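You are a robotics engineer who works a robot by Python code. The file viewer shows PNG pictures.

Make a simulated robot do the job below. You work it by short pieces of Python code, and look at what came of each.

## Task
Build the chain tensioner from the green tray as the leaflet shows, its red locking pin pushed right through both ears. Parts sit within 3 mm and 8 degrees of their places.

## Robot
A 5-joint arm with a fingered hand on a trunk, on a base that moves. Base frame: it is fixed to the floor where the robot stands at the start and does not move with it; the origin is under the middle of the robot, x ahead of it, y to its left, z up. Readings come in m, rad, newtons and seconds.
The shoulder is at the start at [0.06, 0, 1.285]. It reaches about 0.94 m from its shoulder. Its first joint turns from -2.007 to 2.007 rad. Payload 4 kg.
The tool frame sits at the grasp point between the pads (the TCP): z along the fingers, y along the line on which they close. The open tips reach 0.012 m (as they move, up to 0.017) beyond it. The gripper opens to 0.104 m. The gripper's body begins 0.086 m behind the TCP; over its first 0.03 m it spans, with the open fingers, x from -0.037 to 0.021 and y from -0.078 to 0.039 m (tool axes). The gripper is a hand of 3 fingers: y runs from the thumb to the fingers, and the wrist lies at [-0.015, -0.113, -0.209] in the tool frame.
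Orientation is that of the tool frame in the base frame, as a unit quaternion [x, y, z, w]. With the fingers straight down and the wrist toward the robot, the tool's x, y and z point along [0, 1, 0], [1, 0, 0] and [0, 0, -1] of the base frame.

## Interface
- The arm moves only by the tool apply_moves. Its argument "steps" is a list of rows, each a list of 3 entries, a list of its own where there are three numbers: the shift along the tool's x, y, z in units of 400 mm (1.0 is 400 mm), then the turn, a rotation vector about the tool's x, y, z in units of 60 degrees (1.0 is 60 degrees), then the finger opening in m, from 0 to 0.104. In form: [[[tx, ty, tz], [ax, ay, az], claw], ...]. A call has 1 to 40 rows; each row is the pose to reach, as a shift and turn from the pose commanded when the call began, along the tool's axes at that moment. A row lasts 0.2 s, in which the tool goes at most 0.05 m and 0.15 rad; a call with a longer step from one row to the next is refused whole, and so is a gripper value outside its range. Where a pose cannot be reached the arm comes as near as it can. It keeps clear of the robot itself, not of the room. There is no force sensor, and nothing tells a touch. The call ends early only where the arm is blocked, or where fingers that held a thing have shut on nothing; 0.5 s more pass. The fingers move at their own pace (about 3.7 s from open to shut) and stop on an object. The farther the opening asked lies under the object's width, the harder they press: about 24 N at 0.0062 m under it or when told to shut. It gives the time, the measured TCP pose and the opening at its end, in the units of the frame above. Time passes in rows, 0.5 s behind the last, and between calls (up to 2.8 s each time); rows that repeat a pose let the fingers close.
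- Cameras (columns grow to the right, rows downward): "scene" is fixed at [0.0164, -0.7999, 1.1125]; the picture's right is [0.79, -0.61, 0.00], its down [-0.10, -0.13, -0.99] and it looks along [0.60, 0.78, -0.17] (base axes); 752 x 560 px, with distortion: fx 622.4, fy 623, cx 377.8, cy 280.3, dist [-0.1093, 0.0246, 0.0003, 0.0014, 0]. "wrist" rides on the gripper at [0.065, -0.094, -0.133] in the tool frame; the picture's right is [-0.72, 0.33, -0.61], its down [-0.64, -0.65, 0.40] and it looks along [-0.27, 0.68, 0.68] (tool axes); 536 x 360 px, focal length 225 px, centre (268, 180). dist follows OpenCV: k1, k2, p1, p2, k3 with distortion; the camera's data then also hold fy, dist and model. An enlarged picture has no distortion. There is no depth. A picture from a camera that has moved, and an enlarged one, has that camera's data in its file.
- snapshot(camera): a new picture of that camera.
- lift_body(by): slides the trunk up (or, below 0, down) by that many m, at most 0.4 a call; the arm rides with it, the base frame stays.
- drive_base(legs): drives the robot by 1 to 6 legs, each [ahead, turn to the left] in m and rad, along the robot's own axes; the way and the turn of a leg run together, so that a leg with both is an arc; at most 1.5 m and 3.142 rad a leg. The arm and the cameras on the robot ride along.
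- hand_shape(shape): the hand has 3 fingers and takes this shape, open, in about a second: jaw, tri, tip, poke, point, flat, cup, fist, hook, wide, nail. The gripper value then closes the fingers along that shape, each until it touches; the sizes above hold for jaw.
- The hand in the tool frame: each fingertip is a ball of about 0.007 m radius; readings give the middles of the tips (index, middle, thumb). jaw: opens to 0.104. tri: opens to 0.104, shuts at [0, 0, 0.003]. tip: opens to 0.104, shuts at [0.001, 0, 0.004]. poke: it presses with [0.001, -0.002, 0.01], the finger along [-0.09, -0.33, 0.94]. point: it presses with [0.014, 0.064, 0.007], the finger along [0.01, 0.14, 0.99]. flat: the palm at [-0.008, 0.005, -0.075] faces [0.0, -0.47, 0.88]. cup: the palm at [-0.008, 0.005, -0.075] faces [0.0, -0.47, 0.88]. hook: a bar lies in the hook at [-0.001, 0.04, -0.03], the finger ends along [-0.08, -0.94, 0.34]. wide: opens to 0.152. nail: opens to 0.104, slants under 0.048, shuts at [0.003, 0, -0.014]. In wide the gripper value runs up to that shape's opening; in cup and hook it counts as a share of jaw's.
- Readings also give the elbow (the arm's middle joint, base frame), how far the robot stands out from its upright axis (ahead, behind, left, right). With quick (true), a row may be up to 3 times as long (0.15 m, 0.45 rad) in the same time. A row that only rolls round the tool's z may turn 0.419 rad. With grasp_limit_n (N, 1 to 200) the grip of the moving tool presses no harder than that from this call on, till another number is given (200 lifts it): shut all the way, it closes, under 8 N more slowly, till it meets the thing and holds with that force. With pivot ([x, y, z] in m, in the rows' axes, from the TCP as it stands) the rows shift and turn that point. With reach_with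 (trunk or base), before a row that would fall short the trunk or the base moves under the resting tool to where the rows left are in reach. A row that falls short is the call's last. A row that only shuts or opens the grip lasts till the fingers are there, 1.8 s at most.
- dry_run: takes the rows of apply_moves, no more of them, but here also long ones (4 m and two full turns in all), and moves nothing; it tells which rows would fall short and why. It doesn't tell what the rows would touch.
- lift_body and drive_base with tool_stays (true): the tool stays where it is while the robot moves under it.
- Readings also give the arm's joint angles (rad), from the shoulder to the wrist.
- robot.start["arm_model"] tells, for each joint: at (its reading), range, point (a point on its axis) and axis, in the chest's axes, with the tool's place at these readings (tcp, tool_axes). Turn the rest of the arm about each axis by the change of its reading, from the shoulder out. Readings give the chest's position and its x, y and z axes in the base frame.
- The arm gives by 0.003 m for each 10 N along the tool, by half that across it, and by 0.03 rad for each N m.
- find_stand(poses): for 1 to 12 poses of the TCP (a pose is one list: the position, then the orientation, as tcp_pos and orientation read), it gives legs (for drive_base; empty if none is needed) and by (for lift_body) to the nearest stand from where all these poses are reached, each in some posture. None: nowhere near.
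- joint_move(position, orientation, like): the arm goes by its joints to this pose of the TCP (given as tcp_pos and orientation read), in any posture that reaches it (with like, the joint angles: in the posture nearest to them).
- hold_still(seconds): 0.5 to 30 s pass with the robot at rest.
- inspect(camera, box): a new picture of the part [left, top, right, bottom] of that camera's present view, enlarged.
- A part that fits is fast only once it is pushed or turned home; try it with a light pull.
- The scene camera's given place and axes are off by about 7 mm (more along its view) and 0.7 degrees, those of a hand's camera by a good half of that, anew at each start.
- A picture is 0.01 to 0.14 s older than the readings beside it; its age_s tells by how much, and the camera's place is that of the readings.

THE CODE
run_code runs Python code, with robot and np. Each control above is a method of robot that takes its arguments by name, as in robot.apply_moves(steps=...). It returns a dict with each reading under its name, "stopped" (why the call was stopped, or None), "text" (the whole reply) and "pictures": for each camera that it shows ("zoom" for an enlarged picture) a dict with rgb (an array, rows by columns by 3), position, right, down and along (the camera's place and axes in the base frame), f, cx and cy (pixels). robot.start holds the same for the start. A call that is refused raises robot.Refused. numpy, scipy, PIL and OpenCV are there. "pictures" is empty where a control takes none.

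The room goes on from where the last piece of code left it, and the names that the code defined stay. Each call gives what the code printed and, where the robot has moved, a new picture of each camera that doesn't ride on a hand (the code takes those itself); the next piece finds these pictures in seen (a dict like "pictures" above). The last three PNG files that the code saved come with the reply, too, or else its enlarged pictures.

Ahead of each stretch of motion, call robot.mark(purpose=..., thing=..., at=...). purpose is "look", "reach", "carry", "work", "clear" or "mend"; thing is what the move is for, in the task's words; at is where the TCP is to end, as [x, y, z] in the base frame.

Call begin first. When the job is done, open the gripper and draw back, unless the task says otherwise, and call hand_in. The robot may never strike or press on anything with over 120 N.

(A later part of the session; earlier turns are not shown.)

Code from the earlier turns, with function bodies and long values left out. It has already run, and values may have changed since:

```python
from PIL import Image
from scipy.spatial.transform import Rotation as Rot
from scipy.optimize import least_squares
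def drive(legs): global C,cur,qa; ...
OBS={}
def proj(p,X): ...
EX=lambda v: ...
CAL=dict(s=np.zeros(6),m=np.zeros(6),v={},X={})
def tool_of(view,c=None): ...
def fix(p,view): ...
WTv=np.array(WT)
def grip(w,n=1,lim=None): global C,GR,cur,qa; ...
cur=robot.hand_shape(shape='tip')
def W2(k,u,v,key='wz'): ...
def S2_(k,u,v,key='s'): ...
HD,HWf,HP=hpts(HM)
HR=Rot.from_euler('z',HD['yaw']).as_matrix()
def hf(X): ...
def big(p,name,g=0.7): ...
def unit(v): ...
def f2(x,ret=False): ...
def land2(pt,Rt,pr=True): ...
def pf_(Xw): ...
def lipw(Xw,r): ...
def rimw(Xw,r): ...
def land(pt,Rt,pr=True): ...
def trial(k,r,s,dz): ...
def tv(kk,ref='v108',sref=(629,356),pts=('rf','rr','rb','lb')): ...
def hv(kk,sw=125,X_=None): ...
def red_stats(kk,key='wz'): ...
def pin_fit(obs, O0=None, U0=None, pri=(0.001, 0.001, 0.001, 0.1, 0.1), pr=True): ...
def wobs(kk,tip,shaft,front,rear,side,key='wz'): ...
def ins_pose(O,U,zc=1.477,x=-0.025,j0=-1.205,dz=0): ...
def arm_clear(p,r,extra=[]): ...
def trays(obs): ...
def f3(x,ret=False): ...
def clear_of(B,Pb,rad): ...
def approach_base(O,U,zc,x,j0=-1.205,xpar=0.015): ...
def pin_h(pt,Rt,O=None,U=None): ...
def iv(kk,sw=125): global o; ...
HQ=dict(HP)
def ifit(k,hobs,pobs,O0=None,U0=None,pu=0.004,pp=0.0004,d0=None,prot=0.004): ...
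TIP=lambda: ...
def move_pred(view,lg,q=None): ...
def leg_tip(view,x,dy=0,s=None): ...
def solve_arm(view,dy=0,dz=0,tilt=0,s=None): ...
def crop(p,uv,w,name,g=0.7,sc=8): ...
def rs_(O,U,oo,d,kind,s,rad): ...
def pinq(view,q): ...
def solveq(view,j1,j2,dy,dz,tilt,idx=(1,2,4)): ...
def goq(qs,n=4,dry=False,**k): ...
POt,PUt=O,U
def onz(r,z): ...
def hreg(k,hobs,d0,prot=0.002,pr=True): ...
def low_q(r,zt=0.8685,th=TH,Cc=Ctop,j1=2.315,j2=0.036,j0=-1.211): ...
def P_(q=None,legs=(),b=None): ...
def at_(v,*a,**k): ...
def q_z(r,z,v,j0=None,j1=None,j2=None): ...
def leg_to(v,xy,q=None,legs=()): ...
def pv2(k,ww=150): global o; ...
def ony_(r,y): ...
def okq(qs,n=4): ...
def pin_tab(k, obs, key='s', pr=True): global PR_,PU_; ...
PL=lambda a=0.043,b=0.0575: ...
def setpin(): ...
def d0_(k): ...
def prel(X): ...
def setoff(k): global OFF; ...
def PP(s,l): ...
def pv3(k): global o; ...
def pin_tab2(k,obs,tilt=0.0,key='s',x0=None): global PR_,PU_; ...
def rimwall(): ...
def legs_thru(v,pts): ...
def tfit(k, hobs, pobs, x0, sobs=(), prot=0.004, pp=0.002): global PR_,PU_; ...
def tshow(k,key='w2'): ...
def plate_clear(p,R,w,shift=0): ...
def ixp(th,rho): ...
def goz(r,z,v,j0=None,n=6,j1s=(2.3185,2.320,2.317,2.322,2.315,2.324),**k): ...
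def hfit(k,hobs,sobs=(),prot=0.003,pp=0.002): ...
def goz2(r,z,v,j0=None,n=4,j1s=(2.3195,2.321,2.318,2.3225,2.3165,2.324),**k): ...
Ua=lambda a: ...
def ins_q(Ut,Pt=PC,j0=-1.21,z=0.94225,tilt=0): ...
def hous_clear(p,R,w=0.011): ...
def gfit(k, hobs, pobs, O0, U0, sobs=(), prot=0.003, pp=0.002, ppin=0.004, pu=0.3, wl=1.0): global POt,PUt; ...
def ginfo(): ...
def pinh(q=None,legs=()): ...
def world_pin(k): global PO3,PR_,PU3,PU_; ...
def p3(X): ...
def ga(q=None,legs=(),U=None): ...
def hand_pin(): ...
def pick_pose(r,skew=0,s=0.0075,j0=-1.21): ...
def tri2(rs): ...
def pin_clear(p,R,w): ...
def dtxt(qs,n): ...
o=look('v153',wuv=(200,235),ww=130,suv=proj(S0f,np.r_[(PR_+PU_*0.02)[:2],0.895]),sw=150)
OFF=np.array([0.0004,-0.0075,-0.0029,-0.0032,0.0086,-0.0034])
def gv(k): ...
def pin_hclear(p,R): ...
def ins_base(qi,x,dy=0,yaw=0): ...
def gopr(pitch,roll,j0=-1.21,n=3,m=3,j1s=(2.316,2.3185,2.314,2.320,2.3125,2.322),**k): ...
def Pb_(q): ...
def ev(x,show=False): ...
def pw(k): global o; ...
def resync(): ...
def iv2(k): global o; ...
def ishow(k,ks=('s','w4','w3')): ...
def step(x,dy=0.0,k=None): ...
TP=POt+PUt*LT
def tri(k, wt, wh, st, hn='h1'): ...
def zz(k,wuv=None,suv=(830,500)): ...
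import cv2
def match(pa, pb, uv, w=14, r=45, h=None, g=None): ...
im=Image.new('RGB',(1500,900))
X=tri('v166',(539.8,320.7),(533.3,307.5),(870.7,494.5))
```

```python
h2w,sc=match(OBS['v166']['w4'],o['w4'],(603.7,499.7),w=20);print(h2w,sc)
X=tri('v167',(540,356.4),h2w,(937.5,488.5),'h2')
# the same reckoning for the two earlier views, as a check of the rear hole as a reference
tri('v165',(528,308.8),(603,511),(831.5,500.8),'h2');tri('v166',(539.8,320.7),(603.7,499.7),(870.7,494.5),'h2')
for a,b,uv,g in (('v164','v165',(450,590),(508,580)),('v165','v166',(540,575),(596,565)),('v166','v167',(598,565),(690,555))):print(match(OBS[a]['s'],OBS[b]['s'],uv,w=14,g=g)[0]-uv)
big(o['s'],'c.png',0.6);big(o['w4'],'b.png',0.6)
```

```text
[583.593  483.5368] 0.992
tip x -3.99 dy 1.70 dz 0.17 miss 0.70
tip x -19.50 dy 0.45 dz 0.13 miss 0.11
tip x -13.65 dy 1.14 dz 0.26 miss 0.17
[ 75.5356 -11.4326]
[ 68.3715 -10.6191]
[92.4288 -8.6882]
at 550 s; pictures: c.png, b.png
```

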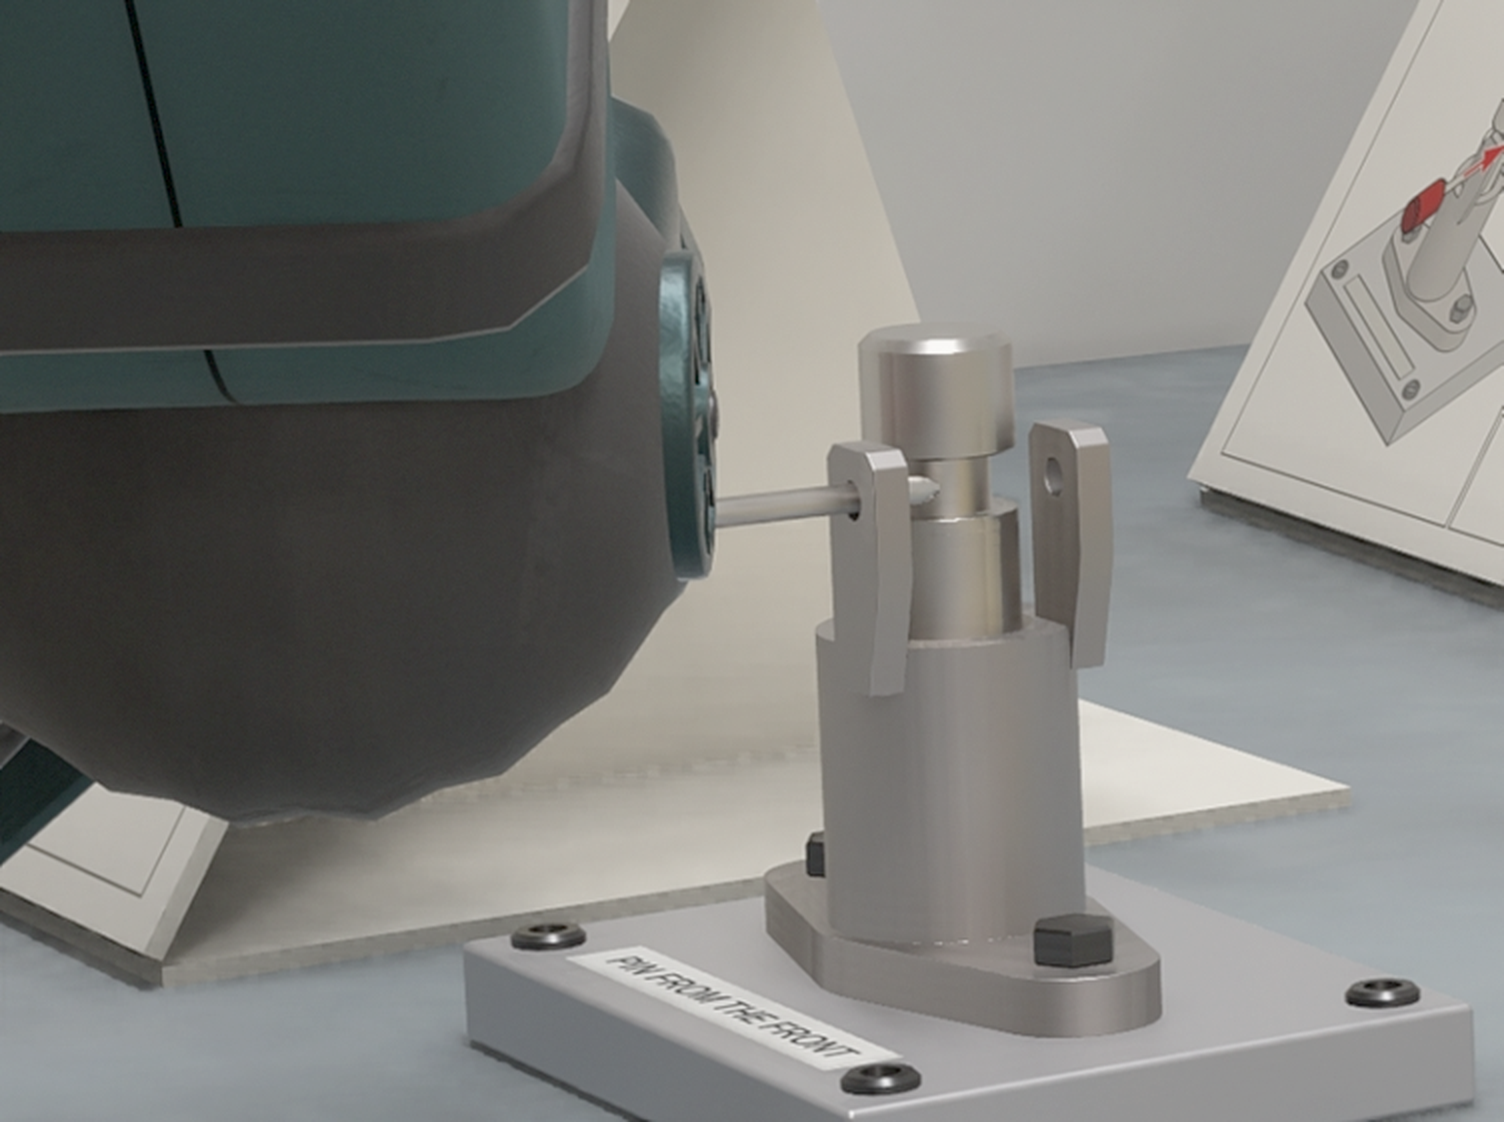

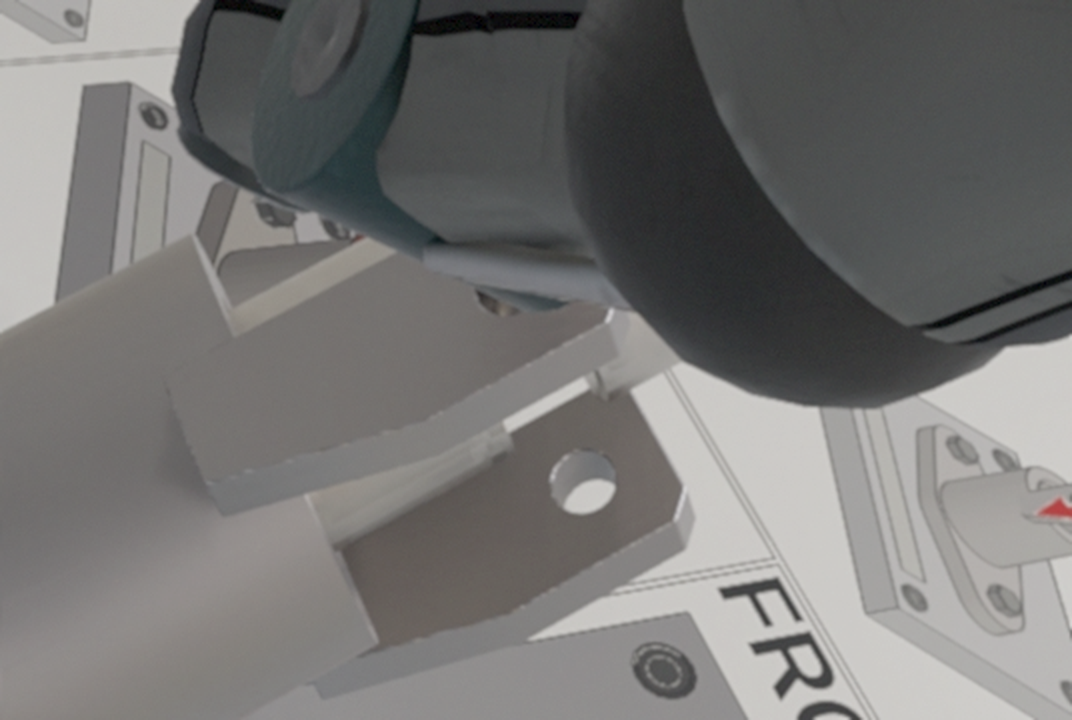

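```python
def to2(k,key,X):return (proj(fix(OBS[k][key],'S' if key[0]=='s' else k),X)+.5)*2-.5
def guess(ka,kb,key,uv,dist):
    oo,d=W2(ka,*uv,key);return to2(kb,key,oo+unit(d)*dist)
# rough poses first
for k,X_ in (('v164',HWf(-0.026,-0.0091,0.942)),('v165',HWf(-0.0197,-0.0092,0.9424)),('v166',HWf(-0.0139,-0.0087,0.9425)),('v167',HWf(-0.0045,-0.0087,0.9425))):
    tool_of(k);p0,R0=OBS[k]['nom'];Rt=tool_of('v163')[1];CAL['v'][k]=np.r_[X_-Rt@TP-p0,Rot.from_matrix(Rt@R0.T).as_rotvec()]
F0=[('w2',(306,146),0.25),('w2',(392,651),0.18),('w2',(277,101),0.25),('w2',(426,276),0.26),('w2',(506,581),0.22),('w2',(472,680),0.21),('w2',(394,240),0.26),('w4',(603.7,499.7),0.24),('w2',(607,346),0.21),('w2',(396,588),0.19),
    ('w2',(706,455),0.5),('w2',(793,652),0.5),('w2',(917,675),0.55),('w2',(770,397),0.55),('w2',(1048,375),0.6),('w2',(683,594),0.48),('w2',(402,124),0.42),('w2',(925,408),0.58),('w2',(498,116),0.55)]
TRK=[{'v166':np.array(uv,float)} for _,uv,_ in F0]
def track(ka,kb):
    for (key,_,dist),t in zip(F0,TRK):
        if ka not in t:continue
        try:uv,sc=match(OBS[ka][key],OBS[kb][key],t[ka],w=20 if key=='w4' else 10,r=7,g=guess(ka,kb,key,t[ka],dist))
        except Exception:continue
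        if sc>0.93:t[kb]=uv
        else:t.pop(kb,None)
for a,b in (('v166','v167'),('v166','v165'),('v165','v164'),('v164','v163')):track(a,b)
print([len(t) for t in TRK])
WH={'v166':np.array([598.,565])}
for a,b,d in (('v166','v167',(92,-9)),('v166','v165',(-68,10)),('v165','v164',(-75,11)),('v164','v163',(-3,-14))):WH[b],sc=match(OBS[a]['s'],OBS[b]['s'],WH[a],w=12,r=8,g=WH[a]+d);print(sc,end=' ')
STIP={'v163':(784.8,500),'v164':(787,510.5),'v165':(831.5,500.8)};WTIP={'v163':(529,283.8),'v164':(517,295.8),'v165':(528,308.8)}
WH1={'v163':(535.5,354.5),'v164':(543,356.5),'v165':(534.4,328.3),'v166':(533.3,307.5)}
def bundle(ks):
    loc=lambda k,key,uv:(lambda r,pR:(pR[1].T@(r[0]-pR[0]),pR[1].T@unit(r[1])))(W2(k,*uv,key),tool_of(k))
    P0={k:tool_of(k) for k in ks};ob=[(i,k,)+loc(k,F0[i][0],t[k]) for i,t in enumerate(TRK) for k in t if k in ks]
    R66=[W2('v166',*f[1],f[0]) for f in F0];X0=np.array([r[0]+unit(r[1])*f[2] for r,f in zip(R66,F0)]);sg=np.array([0.05 if f[2]>0.3 else 0.015 for f in F0])
    for i,n in ((0,'FL'),(1,'FR'),(2,'FLt'),(3,'bL'),(4,'bR'),(7,'h2'),(8,'ebr')):X0[i]=R66[i][0]+unit(R66[i][1])*np.linalg.norm(HQ[n]-R66[i][0]);sg[i]=0.0002 if n=='h2' else 0.0015
    X0[7]=HQ['h2'];wt={k:loc(k,'w4',WTIP[k]) for k in WTIP};wh={k:loc(k,'w4',WH1[k]) for k in WH1}
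    so,sd=S2_(ks[0],852,500.2);rs=Rot.align_vectors([unit(HQ['h1']-so)],[unit(sd)])[0];sr=lambda k,uv:rs.apply(unit(S2_(k,*uv)[1]))
    st={k:sr(k,STIP[k]) for k in STIP};sw={k:sr(k,WH[k]) for k in WH};p,R=P0['v166'];wc=p+R@WTv;W0=R.T@(so+sw['v166']*((wc-so)@sw['v166'])-p);n=len(ks)
    def f(x,ret=False):
        PS={k:(P0[k][0]+x[6*i:6*i+3],EX(x[6*i+3:6*i+6])@P0[k][1]) for i,k in enumerate(ks)};T=TP+x[6*n:6*n+3];W=W0+x[6*n+3:6*n+6];dX=x[6*n+6:].reshape(-1,3);XX=X0+dX
        if ret:return PS,T
        ang=lambda k,X,oo,d:np.cross(unit(PS[k][1].T@(X-PS[k][0])-oo),d)
        r=[ang(k,XX[i],oo,d)/0.0004 for i,k,oo,d in ob]+[ang(k,HQ['h1'],*wh[k])/0.0004 for k in wh]+[np.cross(unit(T-wt[k][0]),wt[k][1])/0.0005 for k in wt]
        r+=[np.cross(PS[k][0]+PS[k][1]@T-so,st[k])/0.0001 for k in st]+[np.cross(PS[k][0]+PS[k][1]@W-so,sw[k])/0.00012 for k in sw if k in ks]
        return np.r_[np.ravel(r),(dX/sg[:,None]).ravel(),x[:6*n]/0.006,x[6*n:6*n+3]/0.001,x[6*n+3:6*n+6]/0.005]
    s=least_squares(f,np.zeros(6*n+6+3*len(F0)),x_scale=1e-3,loss='soft_l1',max_nfev=12);PS,T=f(s.x,True);print('cost',round(s.cost,1),len(s.fun),'dT',((T-TP)*1e3).round(2))
    for k in ks:
        p0,R0=OBS[k]['nom'];p,R=PS[k];CAL['v'][k]=np.r_[p-p0,Rot.from_matrix(R@R0.T).as_rotvec()];t=hf(p+R@T);u=(R@PUt)@HR;g=hf(p+R@(POt+T-TP+PUt*0.008))
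        print(k,'free tip x %.2f dy %.2f dz %.2f yaw %.2f tilt %.2f | pinch x %.1f dy %.2f dz %.2f'%(t[0]*1e3,t[1]*1e3+9.25,t[2]*1e3-942.25,np.degrees(u[1]),np.degrees(u[2]),g[0]*1e3,g[1]*1e3+9.25,g[2]*1e3-942.25))
    return T
T_=bundle(['v163','v164','v165','v166','v167'])
```

```text
[5, 5, 5, 5, 5, 5, 5, 5, 5, 5, 5, 5, 5, 5, 4, 5, 5, 5, 5]
0.965 0.97 0.912 0.983 cost 87.9 420 dT [-0.11  0.24  0.25]
v163 free tip x -26.35 dy -0.06 dz 1.23 yaw -1.80 tilt 0.29 | pinch x -80.7 dy 1.64 dz 0.95
v164 free tip x -26.03 dy 0.06 dz -0.35 yaw -1.78 tilt 0.21 | pinch x -80.4 dy 1.75 dz -0.55
v165 free tip x -19.54 dy 0.16 dz 0.12 yaw -1.59 tilt 0.23 | pinch x -73.9 dy 1.67 dz -0.09
v166 free tip x -13.63 dy 0.91 dz 0.37 yaw -1.36 tilt 0.27 | pinch x -68.0 dy 2.20 dz 0.12
v167 free tip x -5.43 dy 0.57 dz 0.36 yaw -1.24 tilt 0.21 | pinch x -59.8 dy 1.75 dz 0.16
at 550 s; pictures: none, as the robot has not moved
```

```python
setoff('v167')
def stepl(l,k,prev):
    pred=P_(None,[l]);drive([l]);p,R=P_();OFF[:3]+=pred[0]-p;OFF[3:]+=Rot.from_matrix(pred[1]@R.T).as_rotvec();pinh();iv2(k)
    tool_of(k);CAL['v'][k]=d0_(k);track(prev,k)
    print('rear face',match(OBS['v165']['w3'],o['w3'],(563,205),w=30,r=25),'thumb',match(OBS['v165']['w3'],o['w3'],(490,350),w=14,r=20),cur['gripper_width'])
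stepl([0.0102,0.0],'v168','v167');zz('v168',suv=(975,487));big(o['w3'],'b.png',0.6)
```

```text
OFF [-0.0008 -0.0011 -0.0021 -0.0032 -0.0032 -0.0069] vs reading [-0.0002 -0.0022 -0.0025]
drive [-0.0089, -0.5552, -0.049] [-1.208  2.314  0.04  -0.733 -0.443] [0.3513, 0.1112, 0.9455] [] dt 0.9
rear [-57.9  -8.8 942.3] tip [  4.5 -10.1 942.5] yaw -1.2 tilt 0.2 | at edge: s 13.9 y -9.1 z 942.4
rear face (array([564.4097, 206.2917]), 0.866) thumb (array([494.0993, 353.5378]), 0.99) 0.0078
tip expected in w4 [564.2 393.4]
a.png 2x coords =  434 +u/4 302 +v/4
c.png 2x coords =  844 +u/4 396 +v/4
at 550 s; pictures: scene, a.png, c.png, b.png
```

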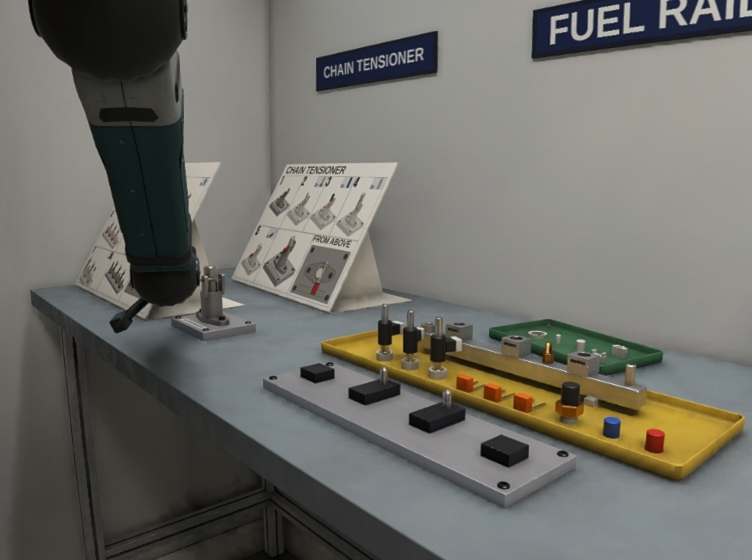

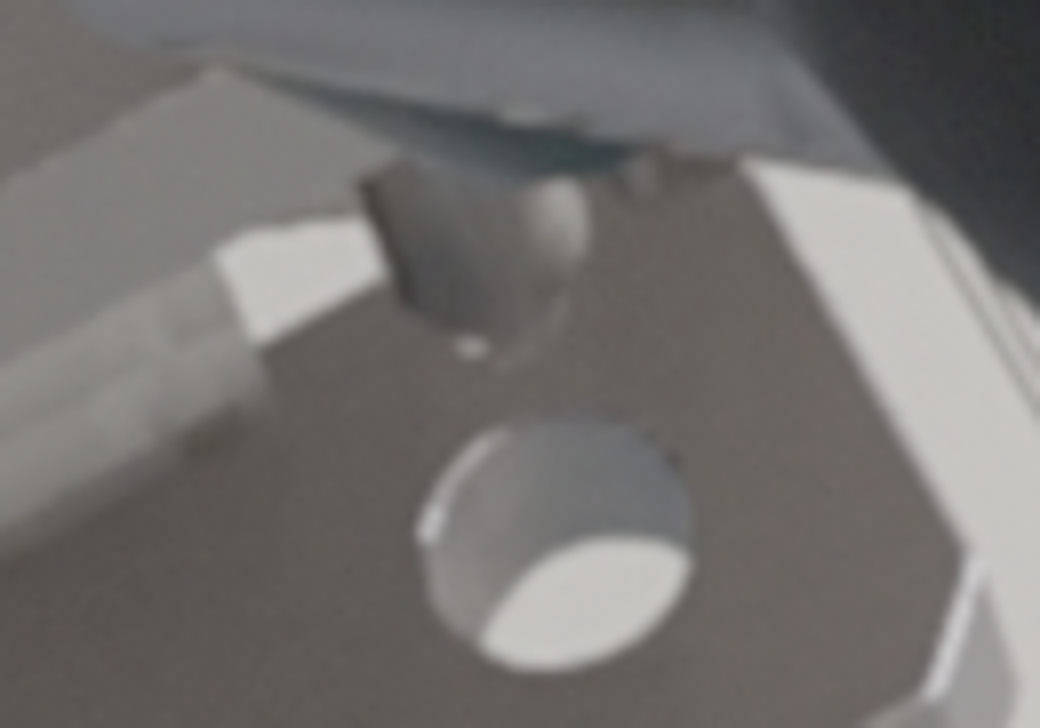

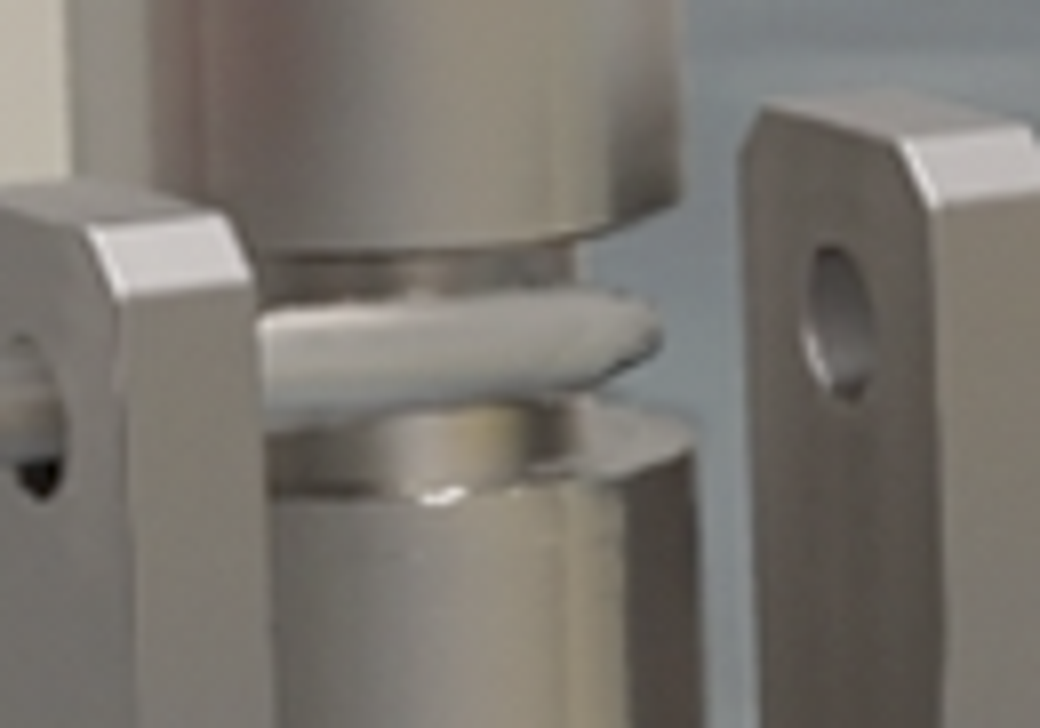

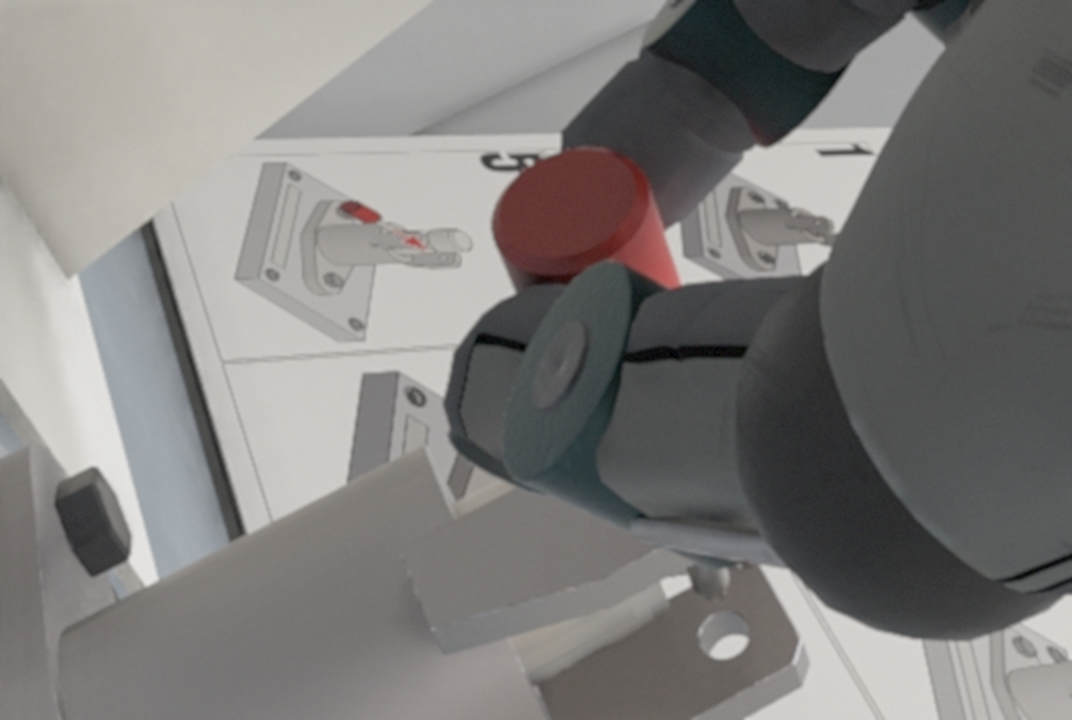

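```python
X=tri('v168',(561.8,386),(572.9,437.5),(1006.8,479.3),'h2');print(TRK[7].get('v168'))
WH['v168'],sc=match(OBS['v167']['s'],o['s'],WH['v167']-[8,0],w=10,r=10,g=WH['v167']+[92,-9]);WH['v168']+=[8,0];print(sc,WH['v168']-WH['v167'])
T_=bundle(['v163','v164','v165','v166','v167','v168']);setoff('v168');big(o['s'],'c.png',0.6)
```

```text
tip x 5.29 dy 0.09 dz 0.45 miss 0.34
[573.6003 439.411 ]
0.987 [101.992 -12.273]
cost 67.5 480 dT [0.02 0.14 0.06]
v163 free tip x -26.36 dy -0.09 dz 1.23 yaw -1.74 tilt 0.25 | pinch x -80.7 dy 1.56 dz 1.00
v164 free tip x -26.06 dy 0.03 dz -0.34 yaw -1.72 tilt 0.17 | pinch x -80.4 dy 1.67 dz -0.50
v165 free tip x -19.53 dy 0.16 dz 0.12 yaw -1.55 tilt 0.20 | pinch x -73.9 dy 1.63 dz -0.06
v166 free tip x -13.56 dy 0.96 dz 0.35 yaw -1.32 tilt 0.24 | pinch x -67.9 dy 2.21 dz 0.13
v167 free tip x -5.43 dy 0.62 dz 0.35 yaw -1.21 tilt 0.20 | pinch x -59.8 dy 1.78 dz 0.16
v168 free tip x 4.78 dy -0.93 dz 0.54 yaw -1.27 tilt 0.21 | pinch x -49.6 dy 0.27 dz 0.34
OFF [ 0.0039 -0.0058 -0.0019 -0.0037 -0.0032 -0.0093] vs reading [-0.0005 -0.0019 -0.0023]
at 550 s; pictures: c.png
```

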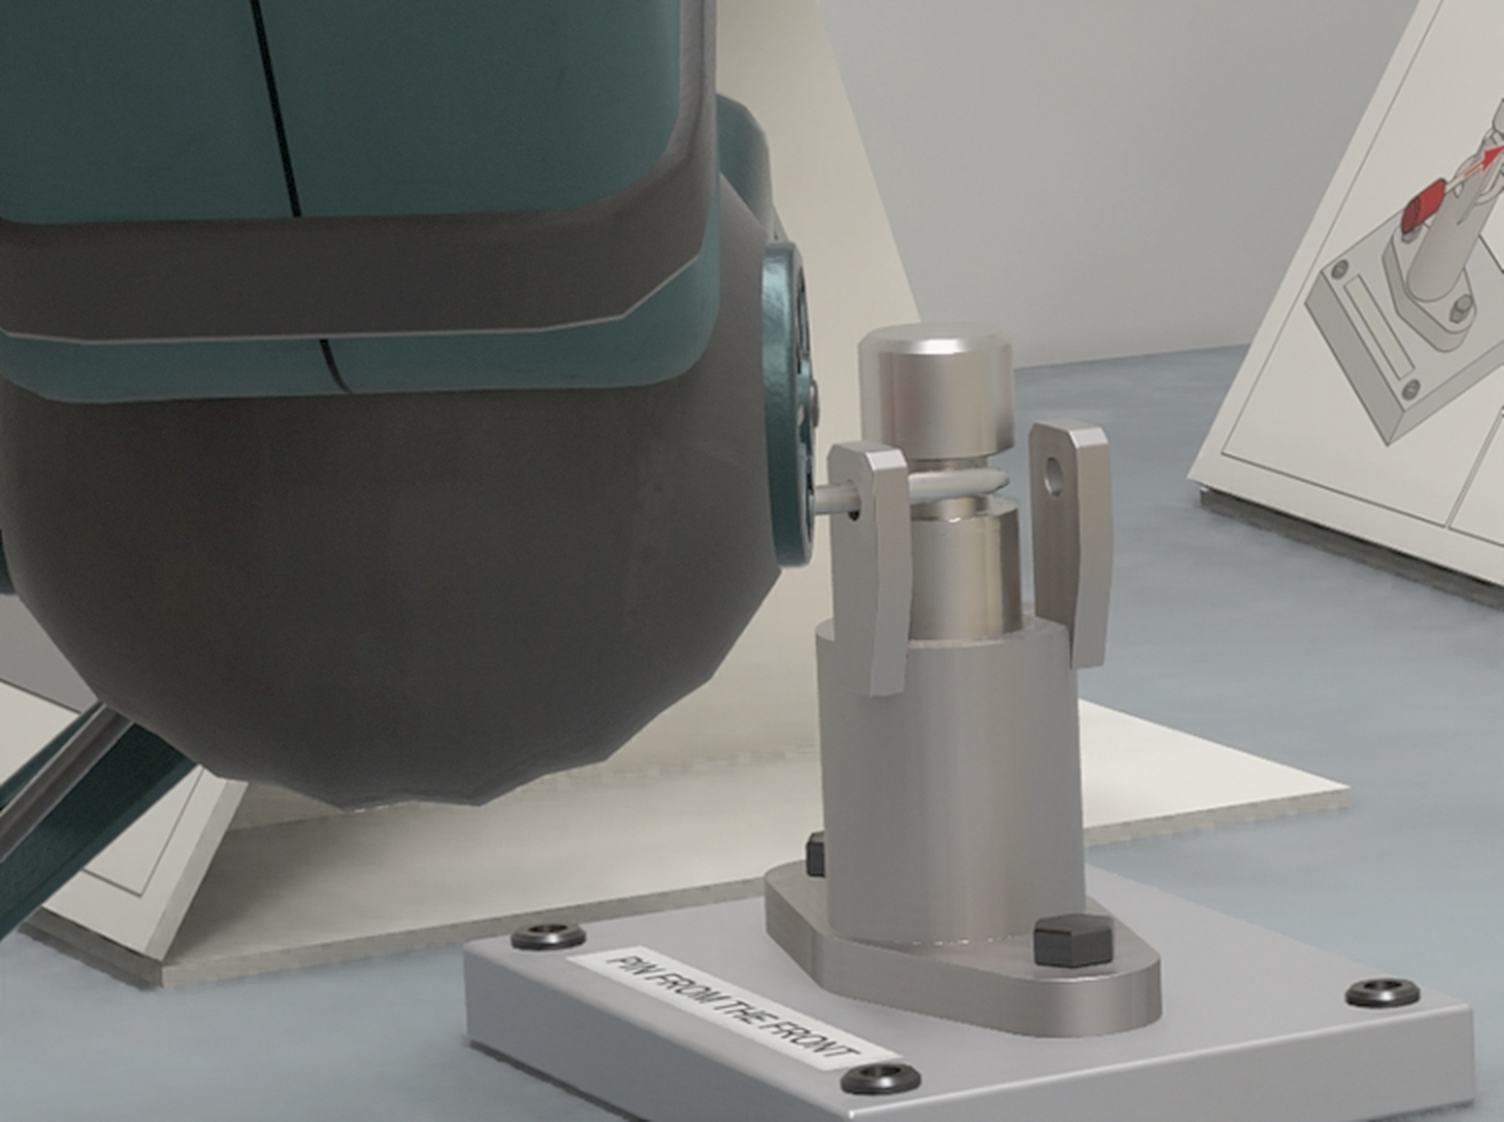

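```python
stepl([0.0125,0.0031],'v169','v168');zz('v169',suv=(1040,480));big(o['w3'],'b.png',0.6)
def wheel(a,b,du):
    uv,sc=match(OBS[a]['s'],OBS[b]['s'],WH[a]-[12,0],w=8,r=14,g=WH[a]+[du-12,-du*0.11]);print('wheel',sc,uv+[12,0]-WH[a])
    if sc>0.9:WH[b]=uv+[12,0]
wheel('v168','v169',105)
T_=bundle(['v163','v164','v165','v166','v167','v168','v169']);setoff('v169')
```

```text
drive [0.0063, -0.5583, -0.047] [-1.208  2.314  0.04  -0.733 -0.443] [0.3604, 0.1121, 0.9452] [] dt 0.9
rear [-47.2  -9.2 942.5] tip [ 15.2 -10.3 942.7] yaw -1.1 tilt 0.2 | at edge: s 3.2 y -9.2 z 942.5
rear face (array([563.5176, 209.2504]), 0.894) thumb (array([494.1013, 353.4237]), 0.984) 0.0078
tip expected in w4 [564.2 429. ]
a.png 2x coords =  434 +u/4 336 +v/4
c.png 2x coords =  910 +u/4 388 +v/4
wheel 0.971 [114.7524 -11.3722]
cost 109.3 537 dT [0.04 0.12 0.02]
v163 free tip x -26.36 dy -0.10 dz 1.23 yaw -1.71 tilt 0.22 | pinch x -80.7 dy 1.53 dz 1.02
v164 free tip x -26.05 dy 0.03 dz -0.33 yaw -1.70 tilt 0.14 | pinch x -80.4 dy 1.64 dz -0.46
v165 free tip x -19.57 dy 0.13 dz 0.12 yaw -1.53 tilt 0.16 | pinch x -73.9 dy 1.58 dz -0.03
v166 free tip x -13.61 dy 0.93 dz 0.36 yaw -1.30 tilt 0.20 | pinch x -68.0 dy 2.16 dz 0.16
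v167 free tip x -5.49 dy 0.57 dz 0.36 yaw -1.19 tilt 0.17 | pinch x -59.9 dy 1.71 dz 0.20
v168 free tip x 4.63 dy -1.03 dz 0.56 yaw -1.26 tilt 0.18 | pinch x -49.8 dy 0.17 dz 0.39
v169 free tip x 14.41 dy -0.61 dz 0.49 yaw -1.00 tilt 0.16 | pinch x -40.0 dy 0.34 dz 0.34
OFF [-0.0003 -0.0027 -0.0019 -0.0031 -0.0023 -0.0066] vs reading [ 0.    -0.002 -0.002]
at 551 s; pictures: scene, a.png, c.png, b.png
```

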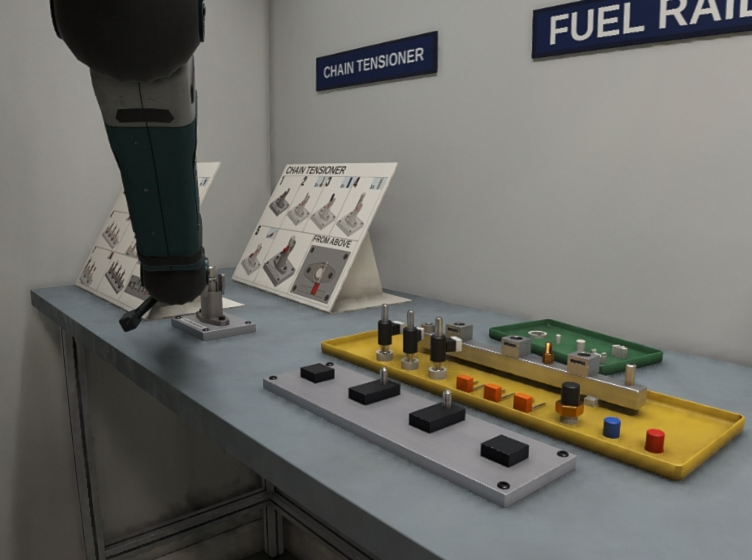

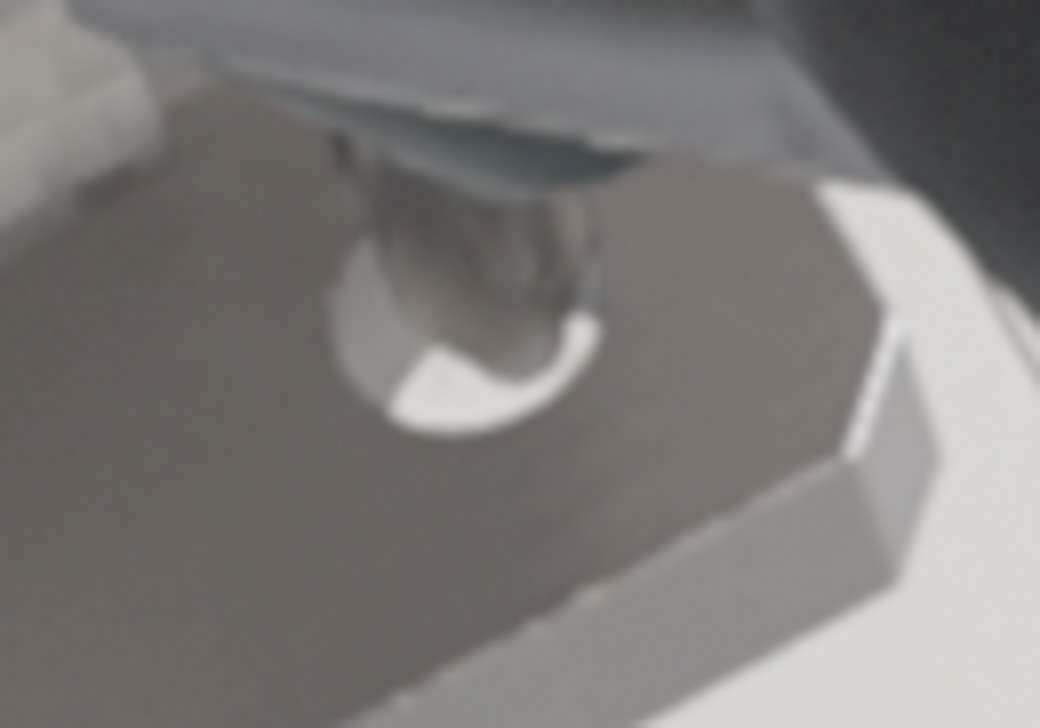

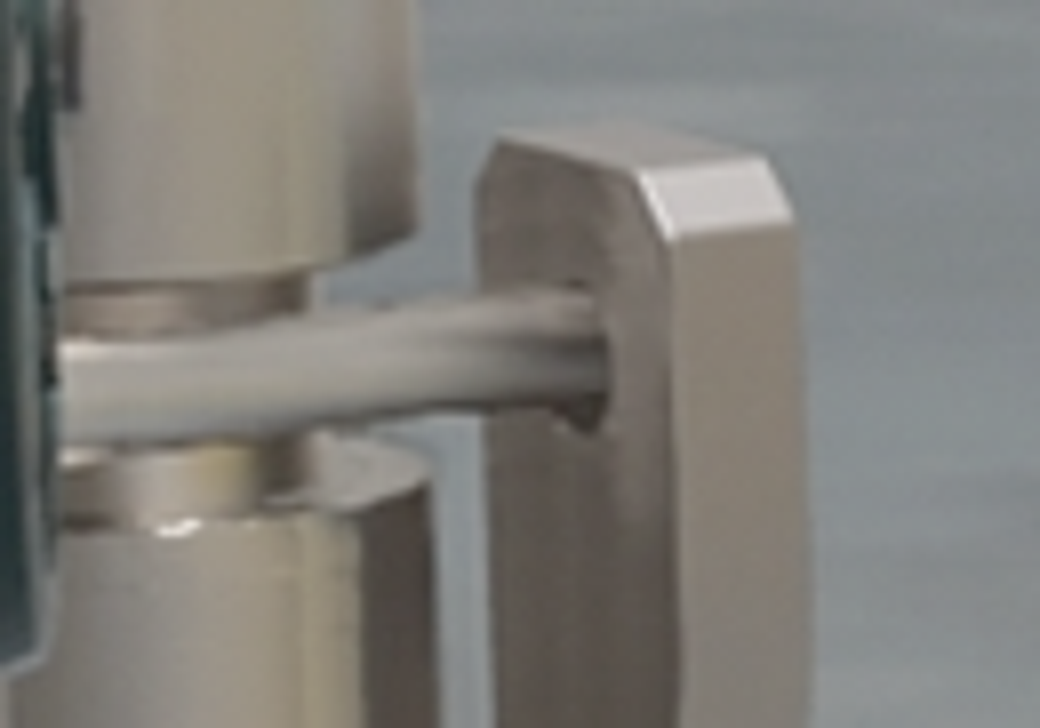

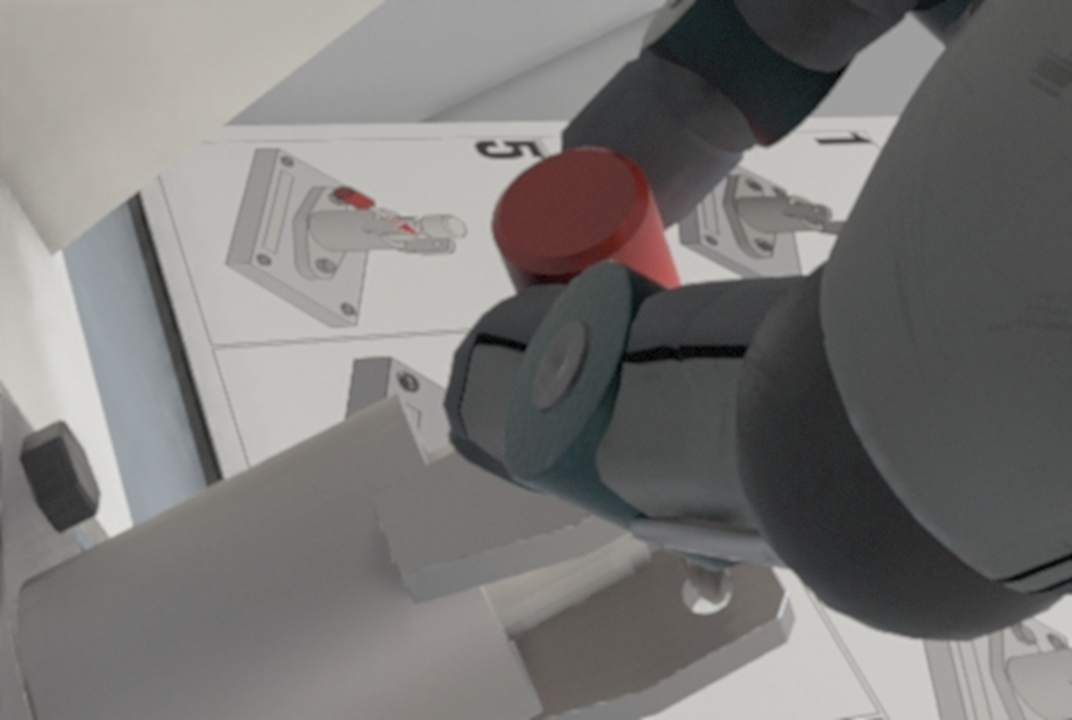

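```python
stepl([0.0112,0.0025],'v170','v169');zz('v170',suv=(1080,475));big(o['w3'],'b.png',0.6)
wheel('v169','v170',105)
T_=bundle(['v163','v164','v165','v166','v167','v168','v169','v170']);setoff('v170');print(hous_clear(*P_()))
```

```text
drive [0.0187, -0.5617, -0.048] [-1.206  2.314  0.04  -0.733 -0.443] [0.3689, 0.113, 0.945] [] dt 0.9
rear [-38.5  -9.2 942.5] tip [ 23.9 -10.1 942.7] yaw -0.9 tilt 0.2 | at edge: s -5.5 y -9.1 z 942.5
rear face (array([559.4857, 193.5612]), 0.867) thumb (array([493.2693, 351.2995]), 0.988) 0.008
tip expected in w4 [588.  464.8]
a.png 2x coords =  456 +u/4 372 +v/4
c.png 2x coords =  950 +u/4 384 +v/4
wheel 0.982 [ 84.3983 -11.7993]
cost 220.1 594 dT [-0.48  0.56  0.81]
v163 free tip x -26.35 dy -0.08 dz 1.23 yaw -1.72 tilt 0.25 | pinch x -80.7 dy 1.55 dz 0.99
v164 free tip x -26.04 dy 0.06 dz -0.33 yaw -1.71 tilt 0.17 | pinch x -80.4 dy 1.68 dz -0.49
v165 free tip x -19.61 dy 0.10 dz 0.13 yaw -1.52 tilt 0.19 | pinch x -74.0 dy 1.54 dz -0.05
v166 free tip x -13.66 dy 0.89 dz 0.37 yaw -1.30 tilt 0.23 | pinch x -68.0 dy 2.12 dz 0.15
v167 free tip x -5.61 dy 0.46 dz 0.38 yaw -1.18 tilt 0.17 | pinch x -60.0 dy 1.59 dz 0.21
v168 free tip x 4.37 dy -1.28 dz 0.63 yaw -1.24 tilt 0.17 | pinch x -50.0 dy -0.10 dz 0.47
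v169 free tip x 13.98 dy -1.00 dz 0.60 yaw -0.97 tilt 0.13 | pinch x -40.4 dy -0.08 dz 0.48
v170 free tip x 22.88 dy -0.94 dz 0.54 yaw -0.84 tilt 0.12 | pinch x -31.5 dy -0.14 dz 0.43
OFF [-0.007   0.0011 -0.0018 -0.0033 -0.0015 -0.0008] vs reading [-0.0008 -0.0035 -0.0017]
[9.1, 31.3, 8.1]
at 552 s; pictures: scene, a.png, c.png, b.png
```

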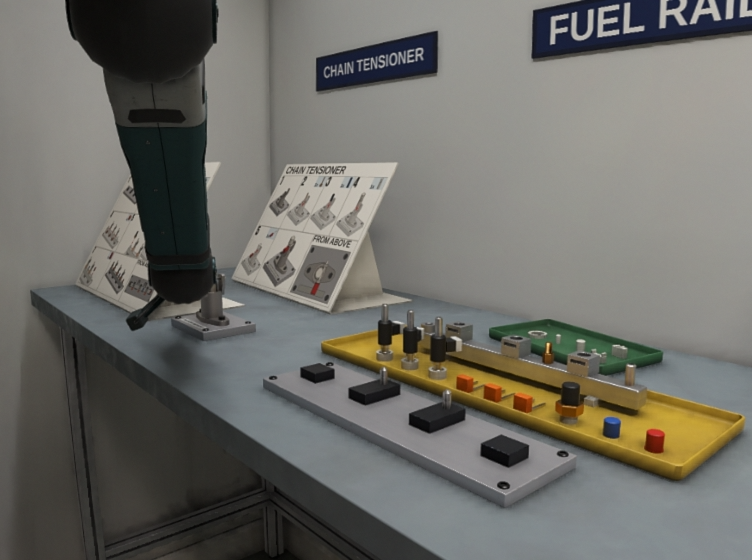

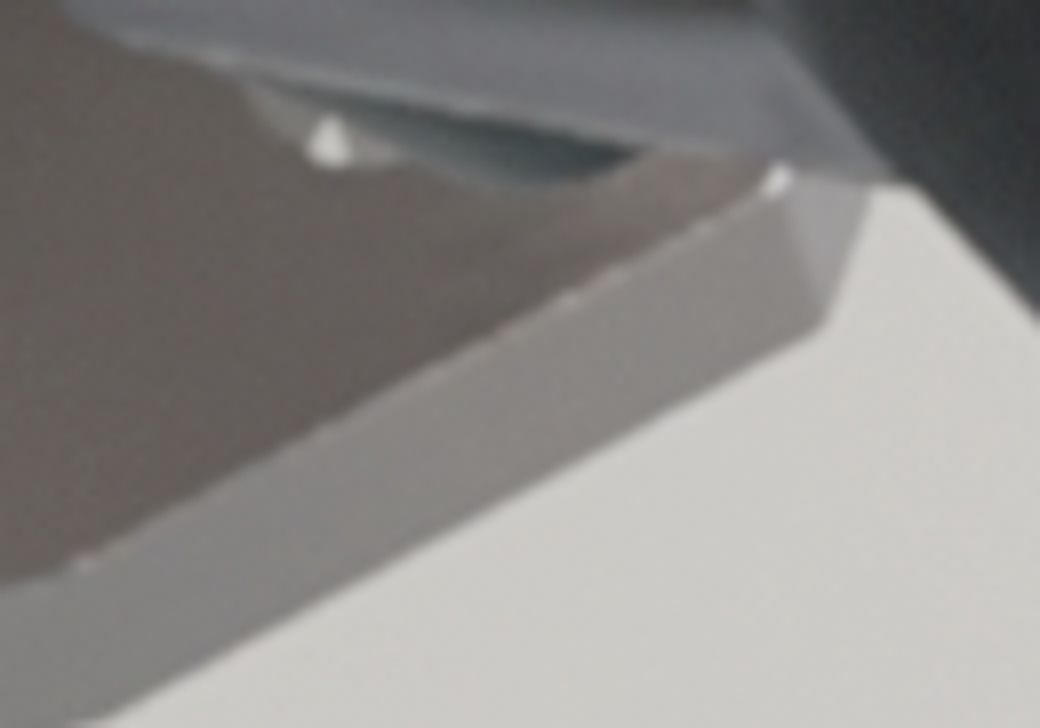

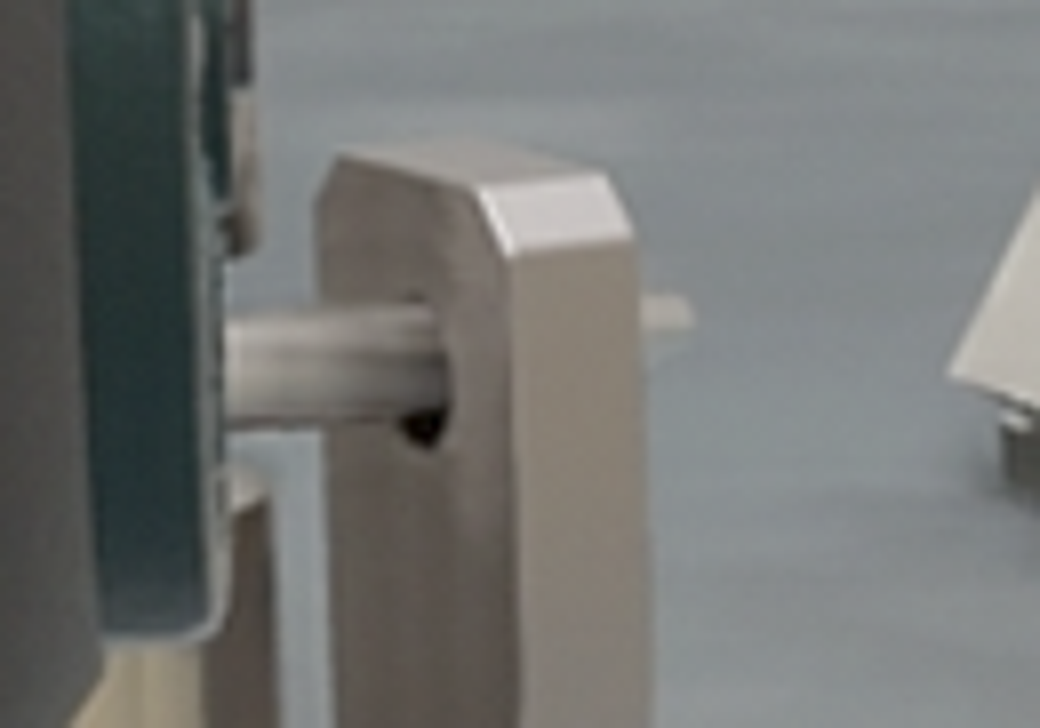

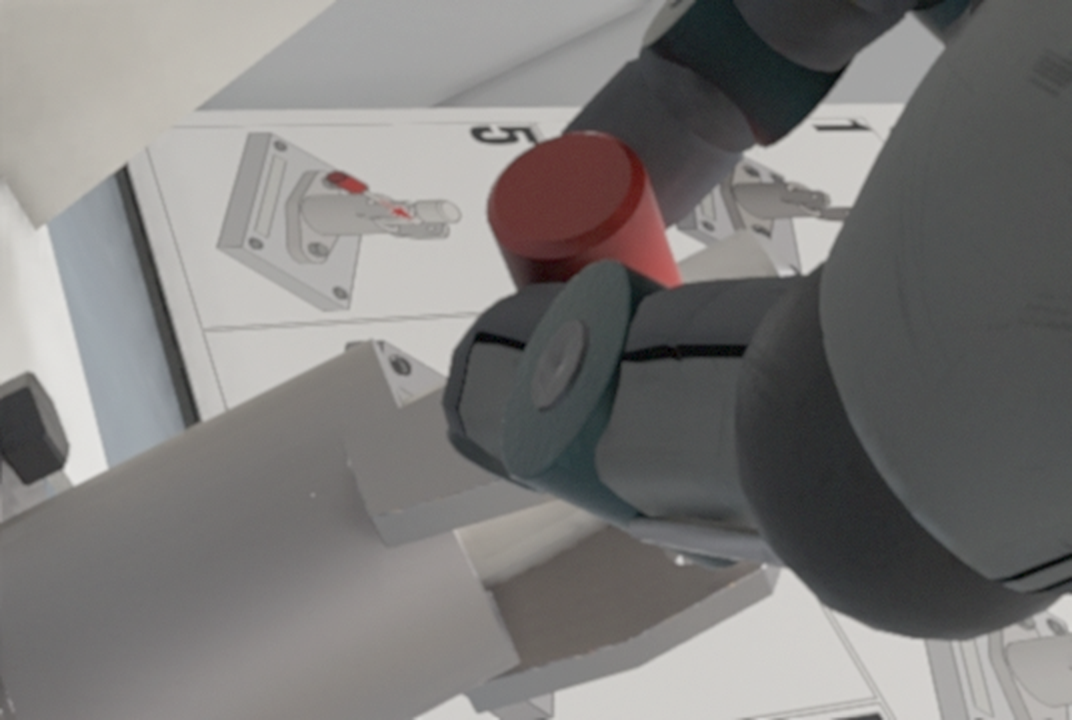

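```python
grip(0.0,3,lim=16)
def chk(k):
    iv2(k);crop(o['s'],(1100,475),130,'c.png',0.8);big(o['w3'],'b.png',0.6);big(o['w2'],'a.png',0.6)
chk('v171')
```

```text
grip 0.0058 [[0.0011, 0.0115, 0.0046], [-0.0081, -0.0016, -0.0591], [0.0, -0.0111, 0.0025]] [-1.206  2.316  0.033 -0.73  -0.443] [0.3717, 0.1133, 0.9441] [] 553.8
c.png 2x coords =  970 +u/4 384 +v/4
at 554 s; pictures: scene, c.png, b.png, a.png
```

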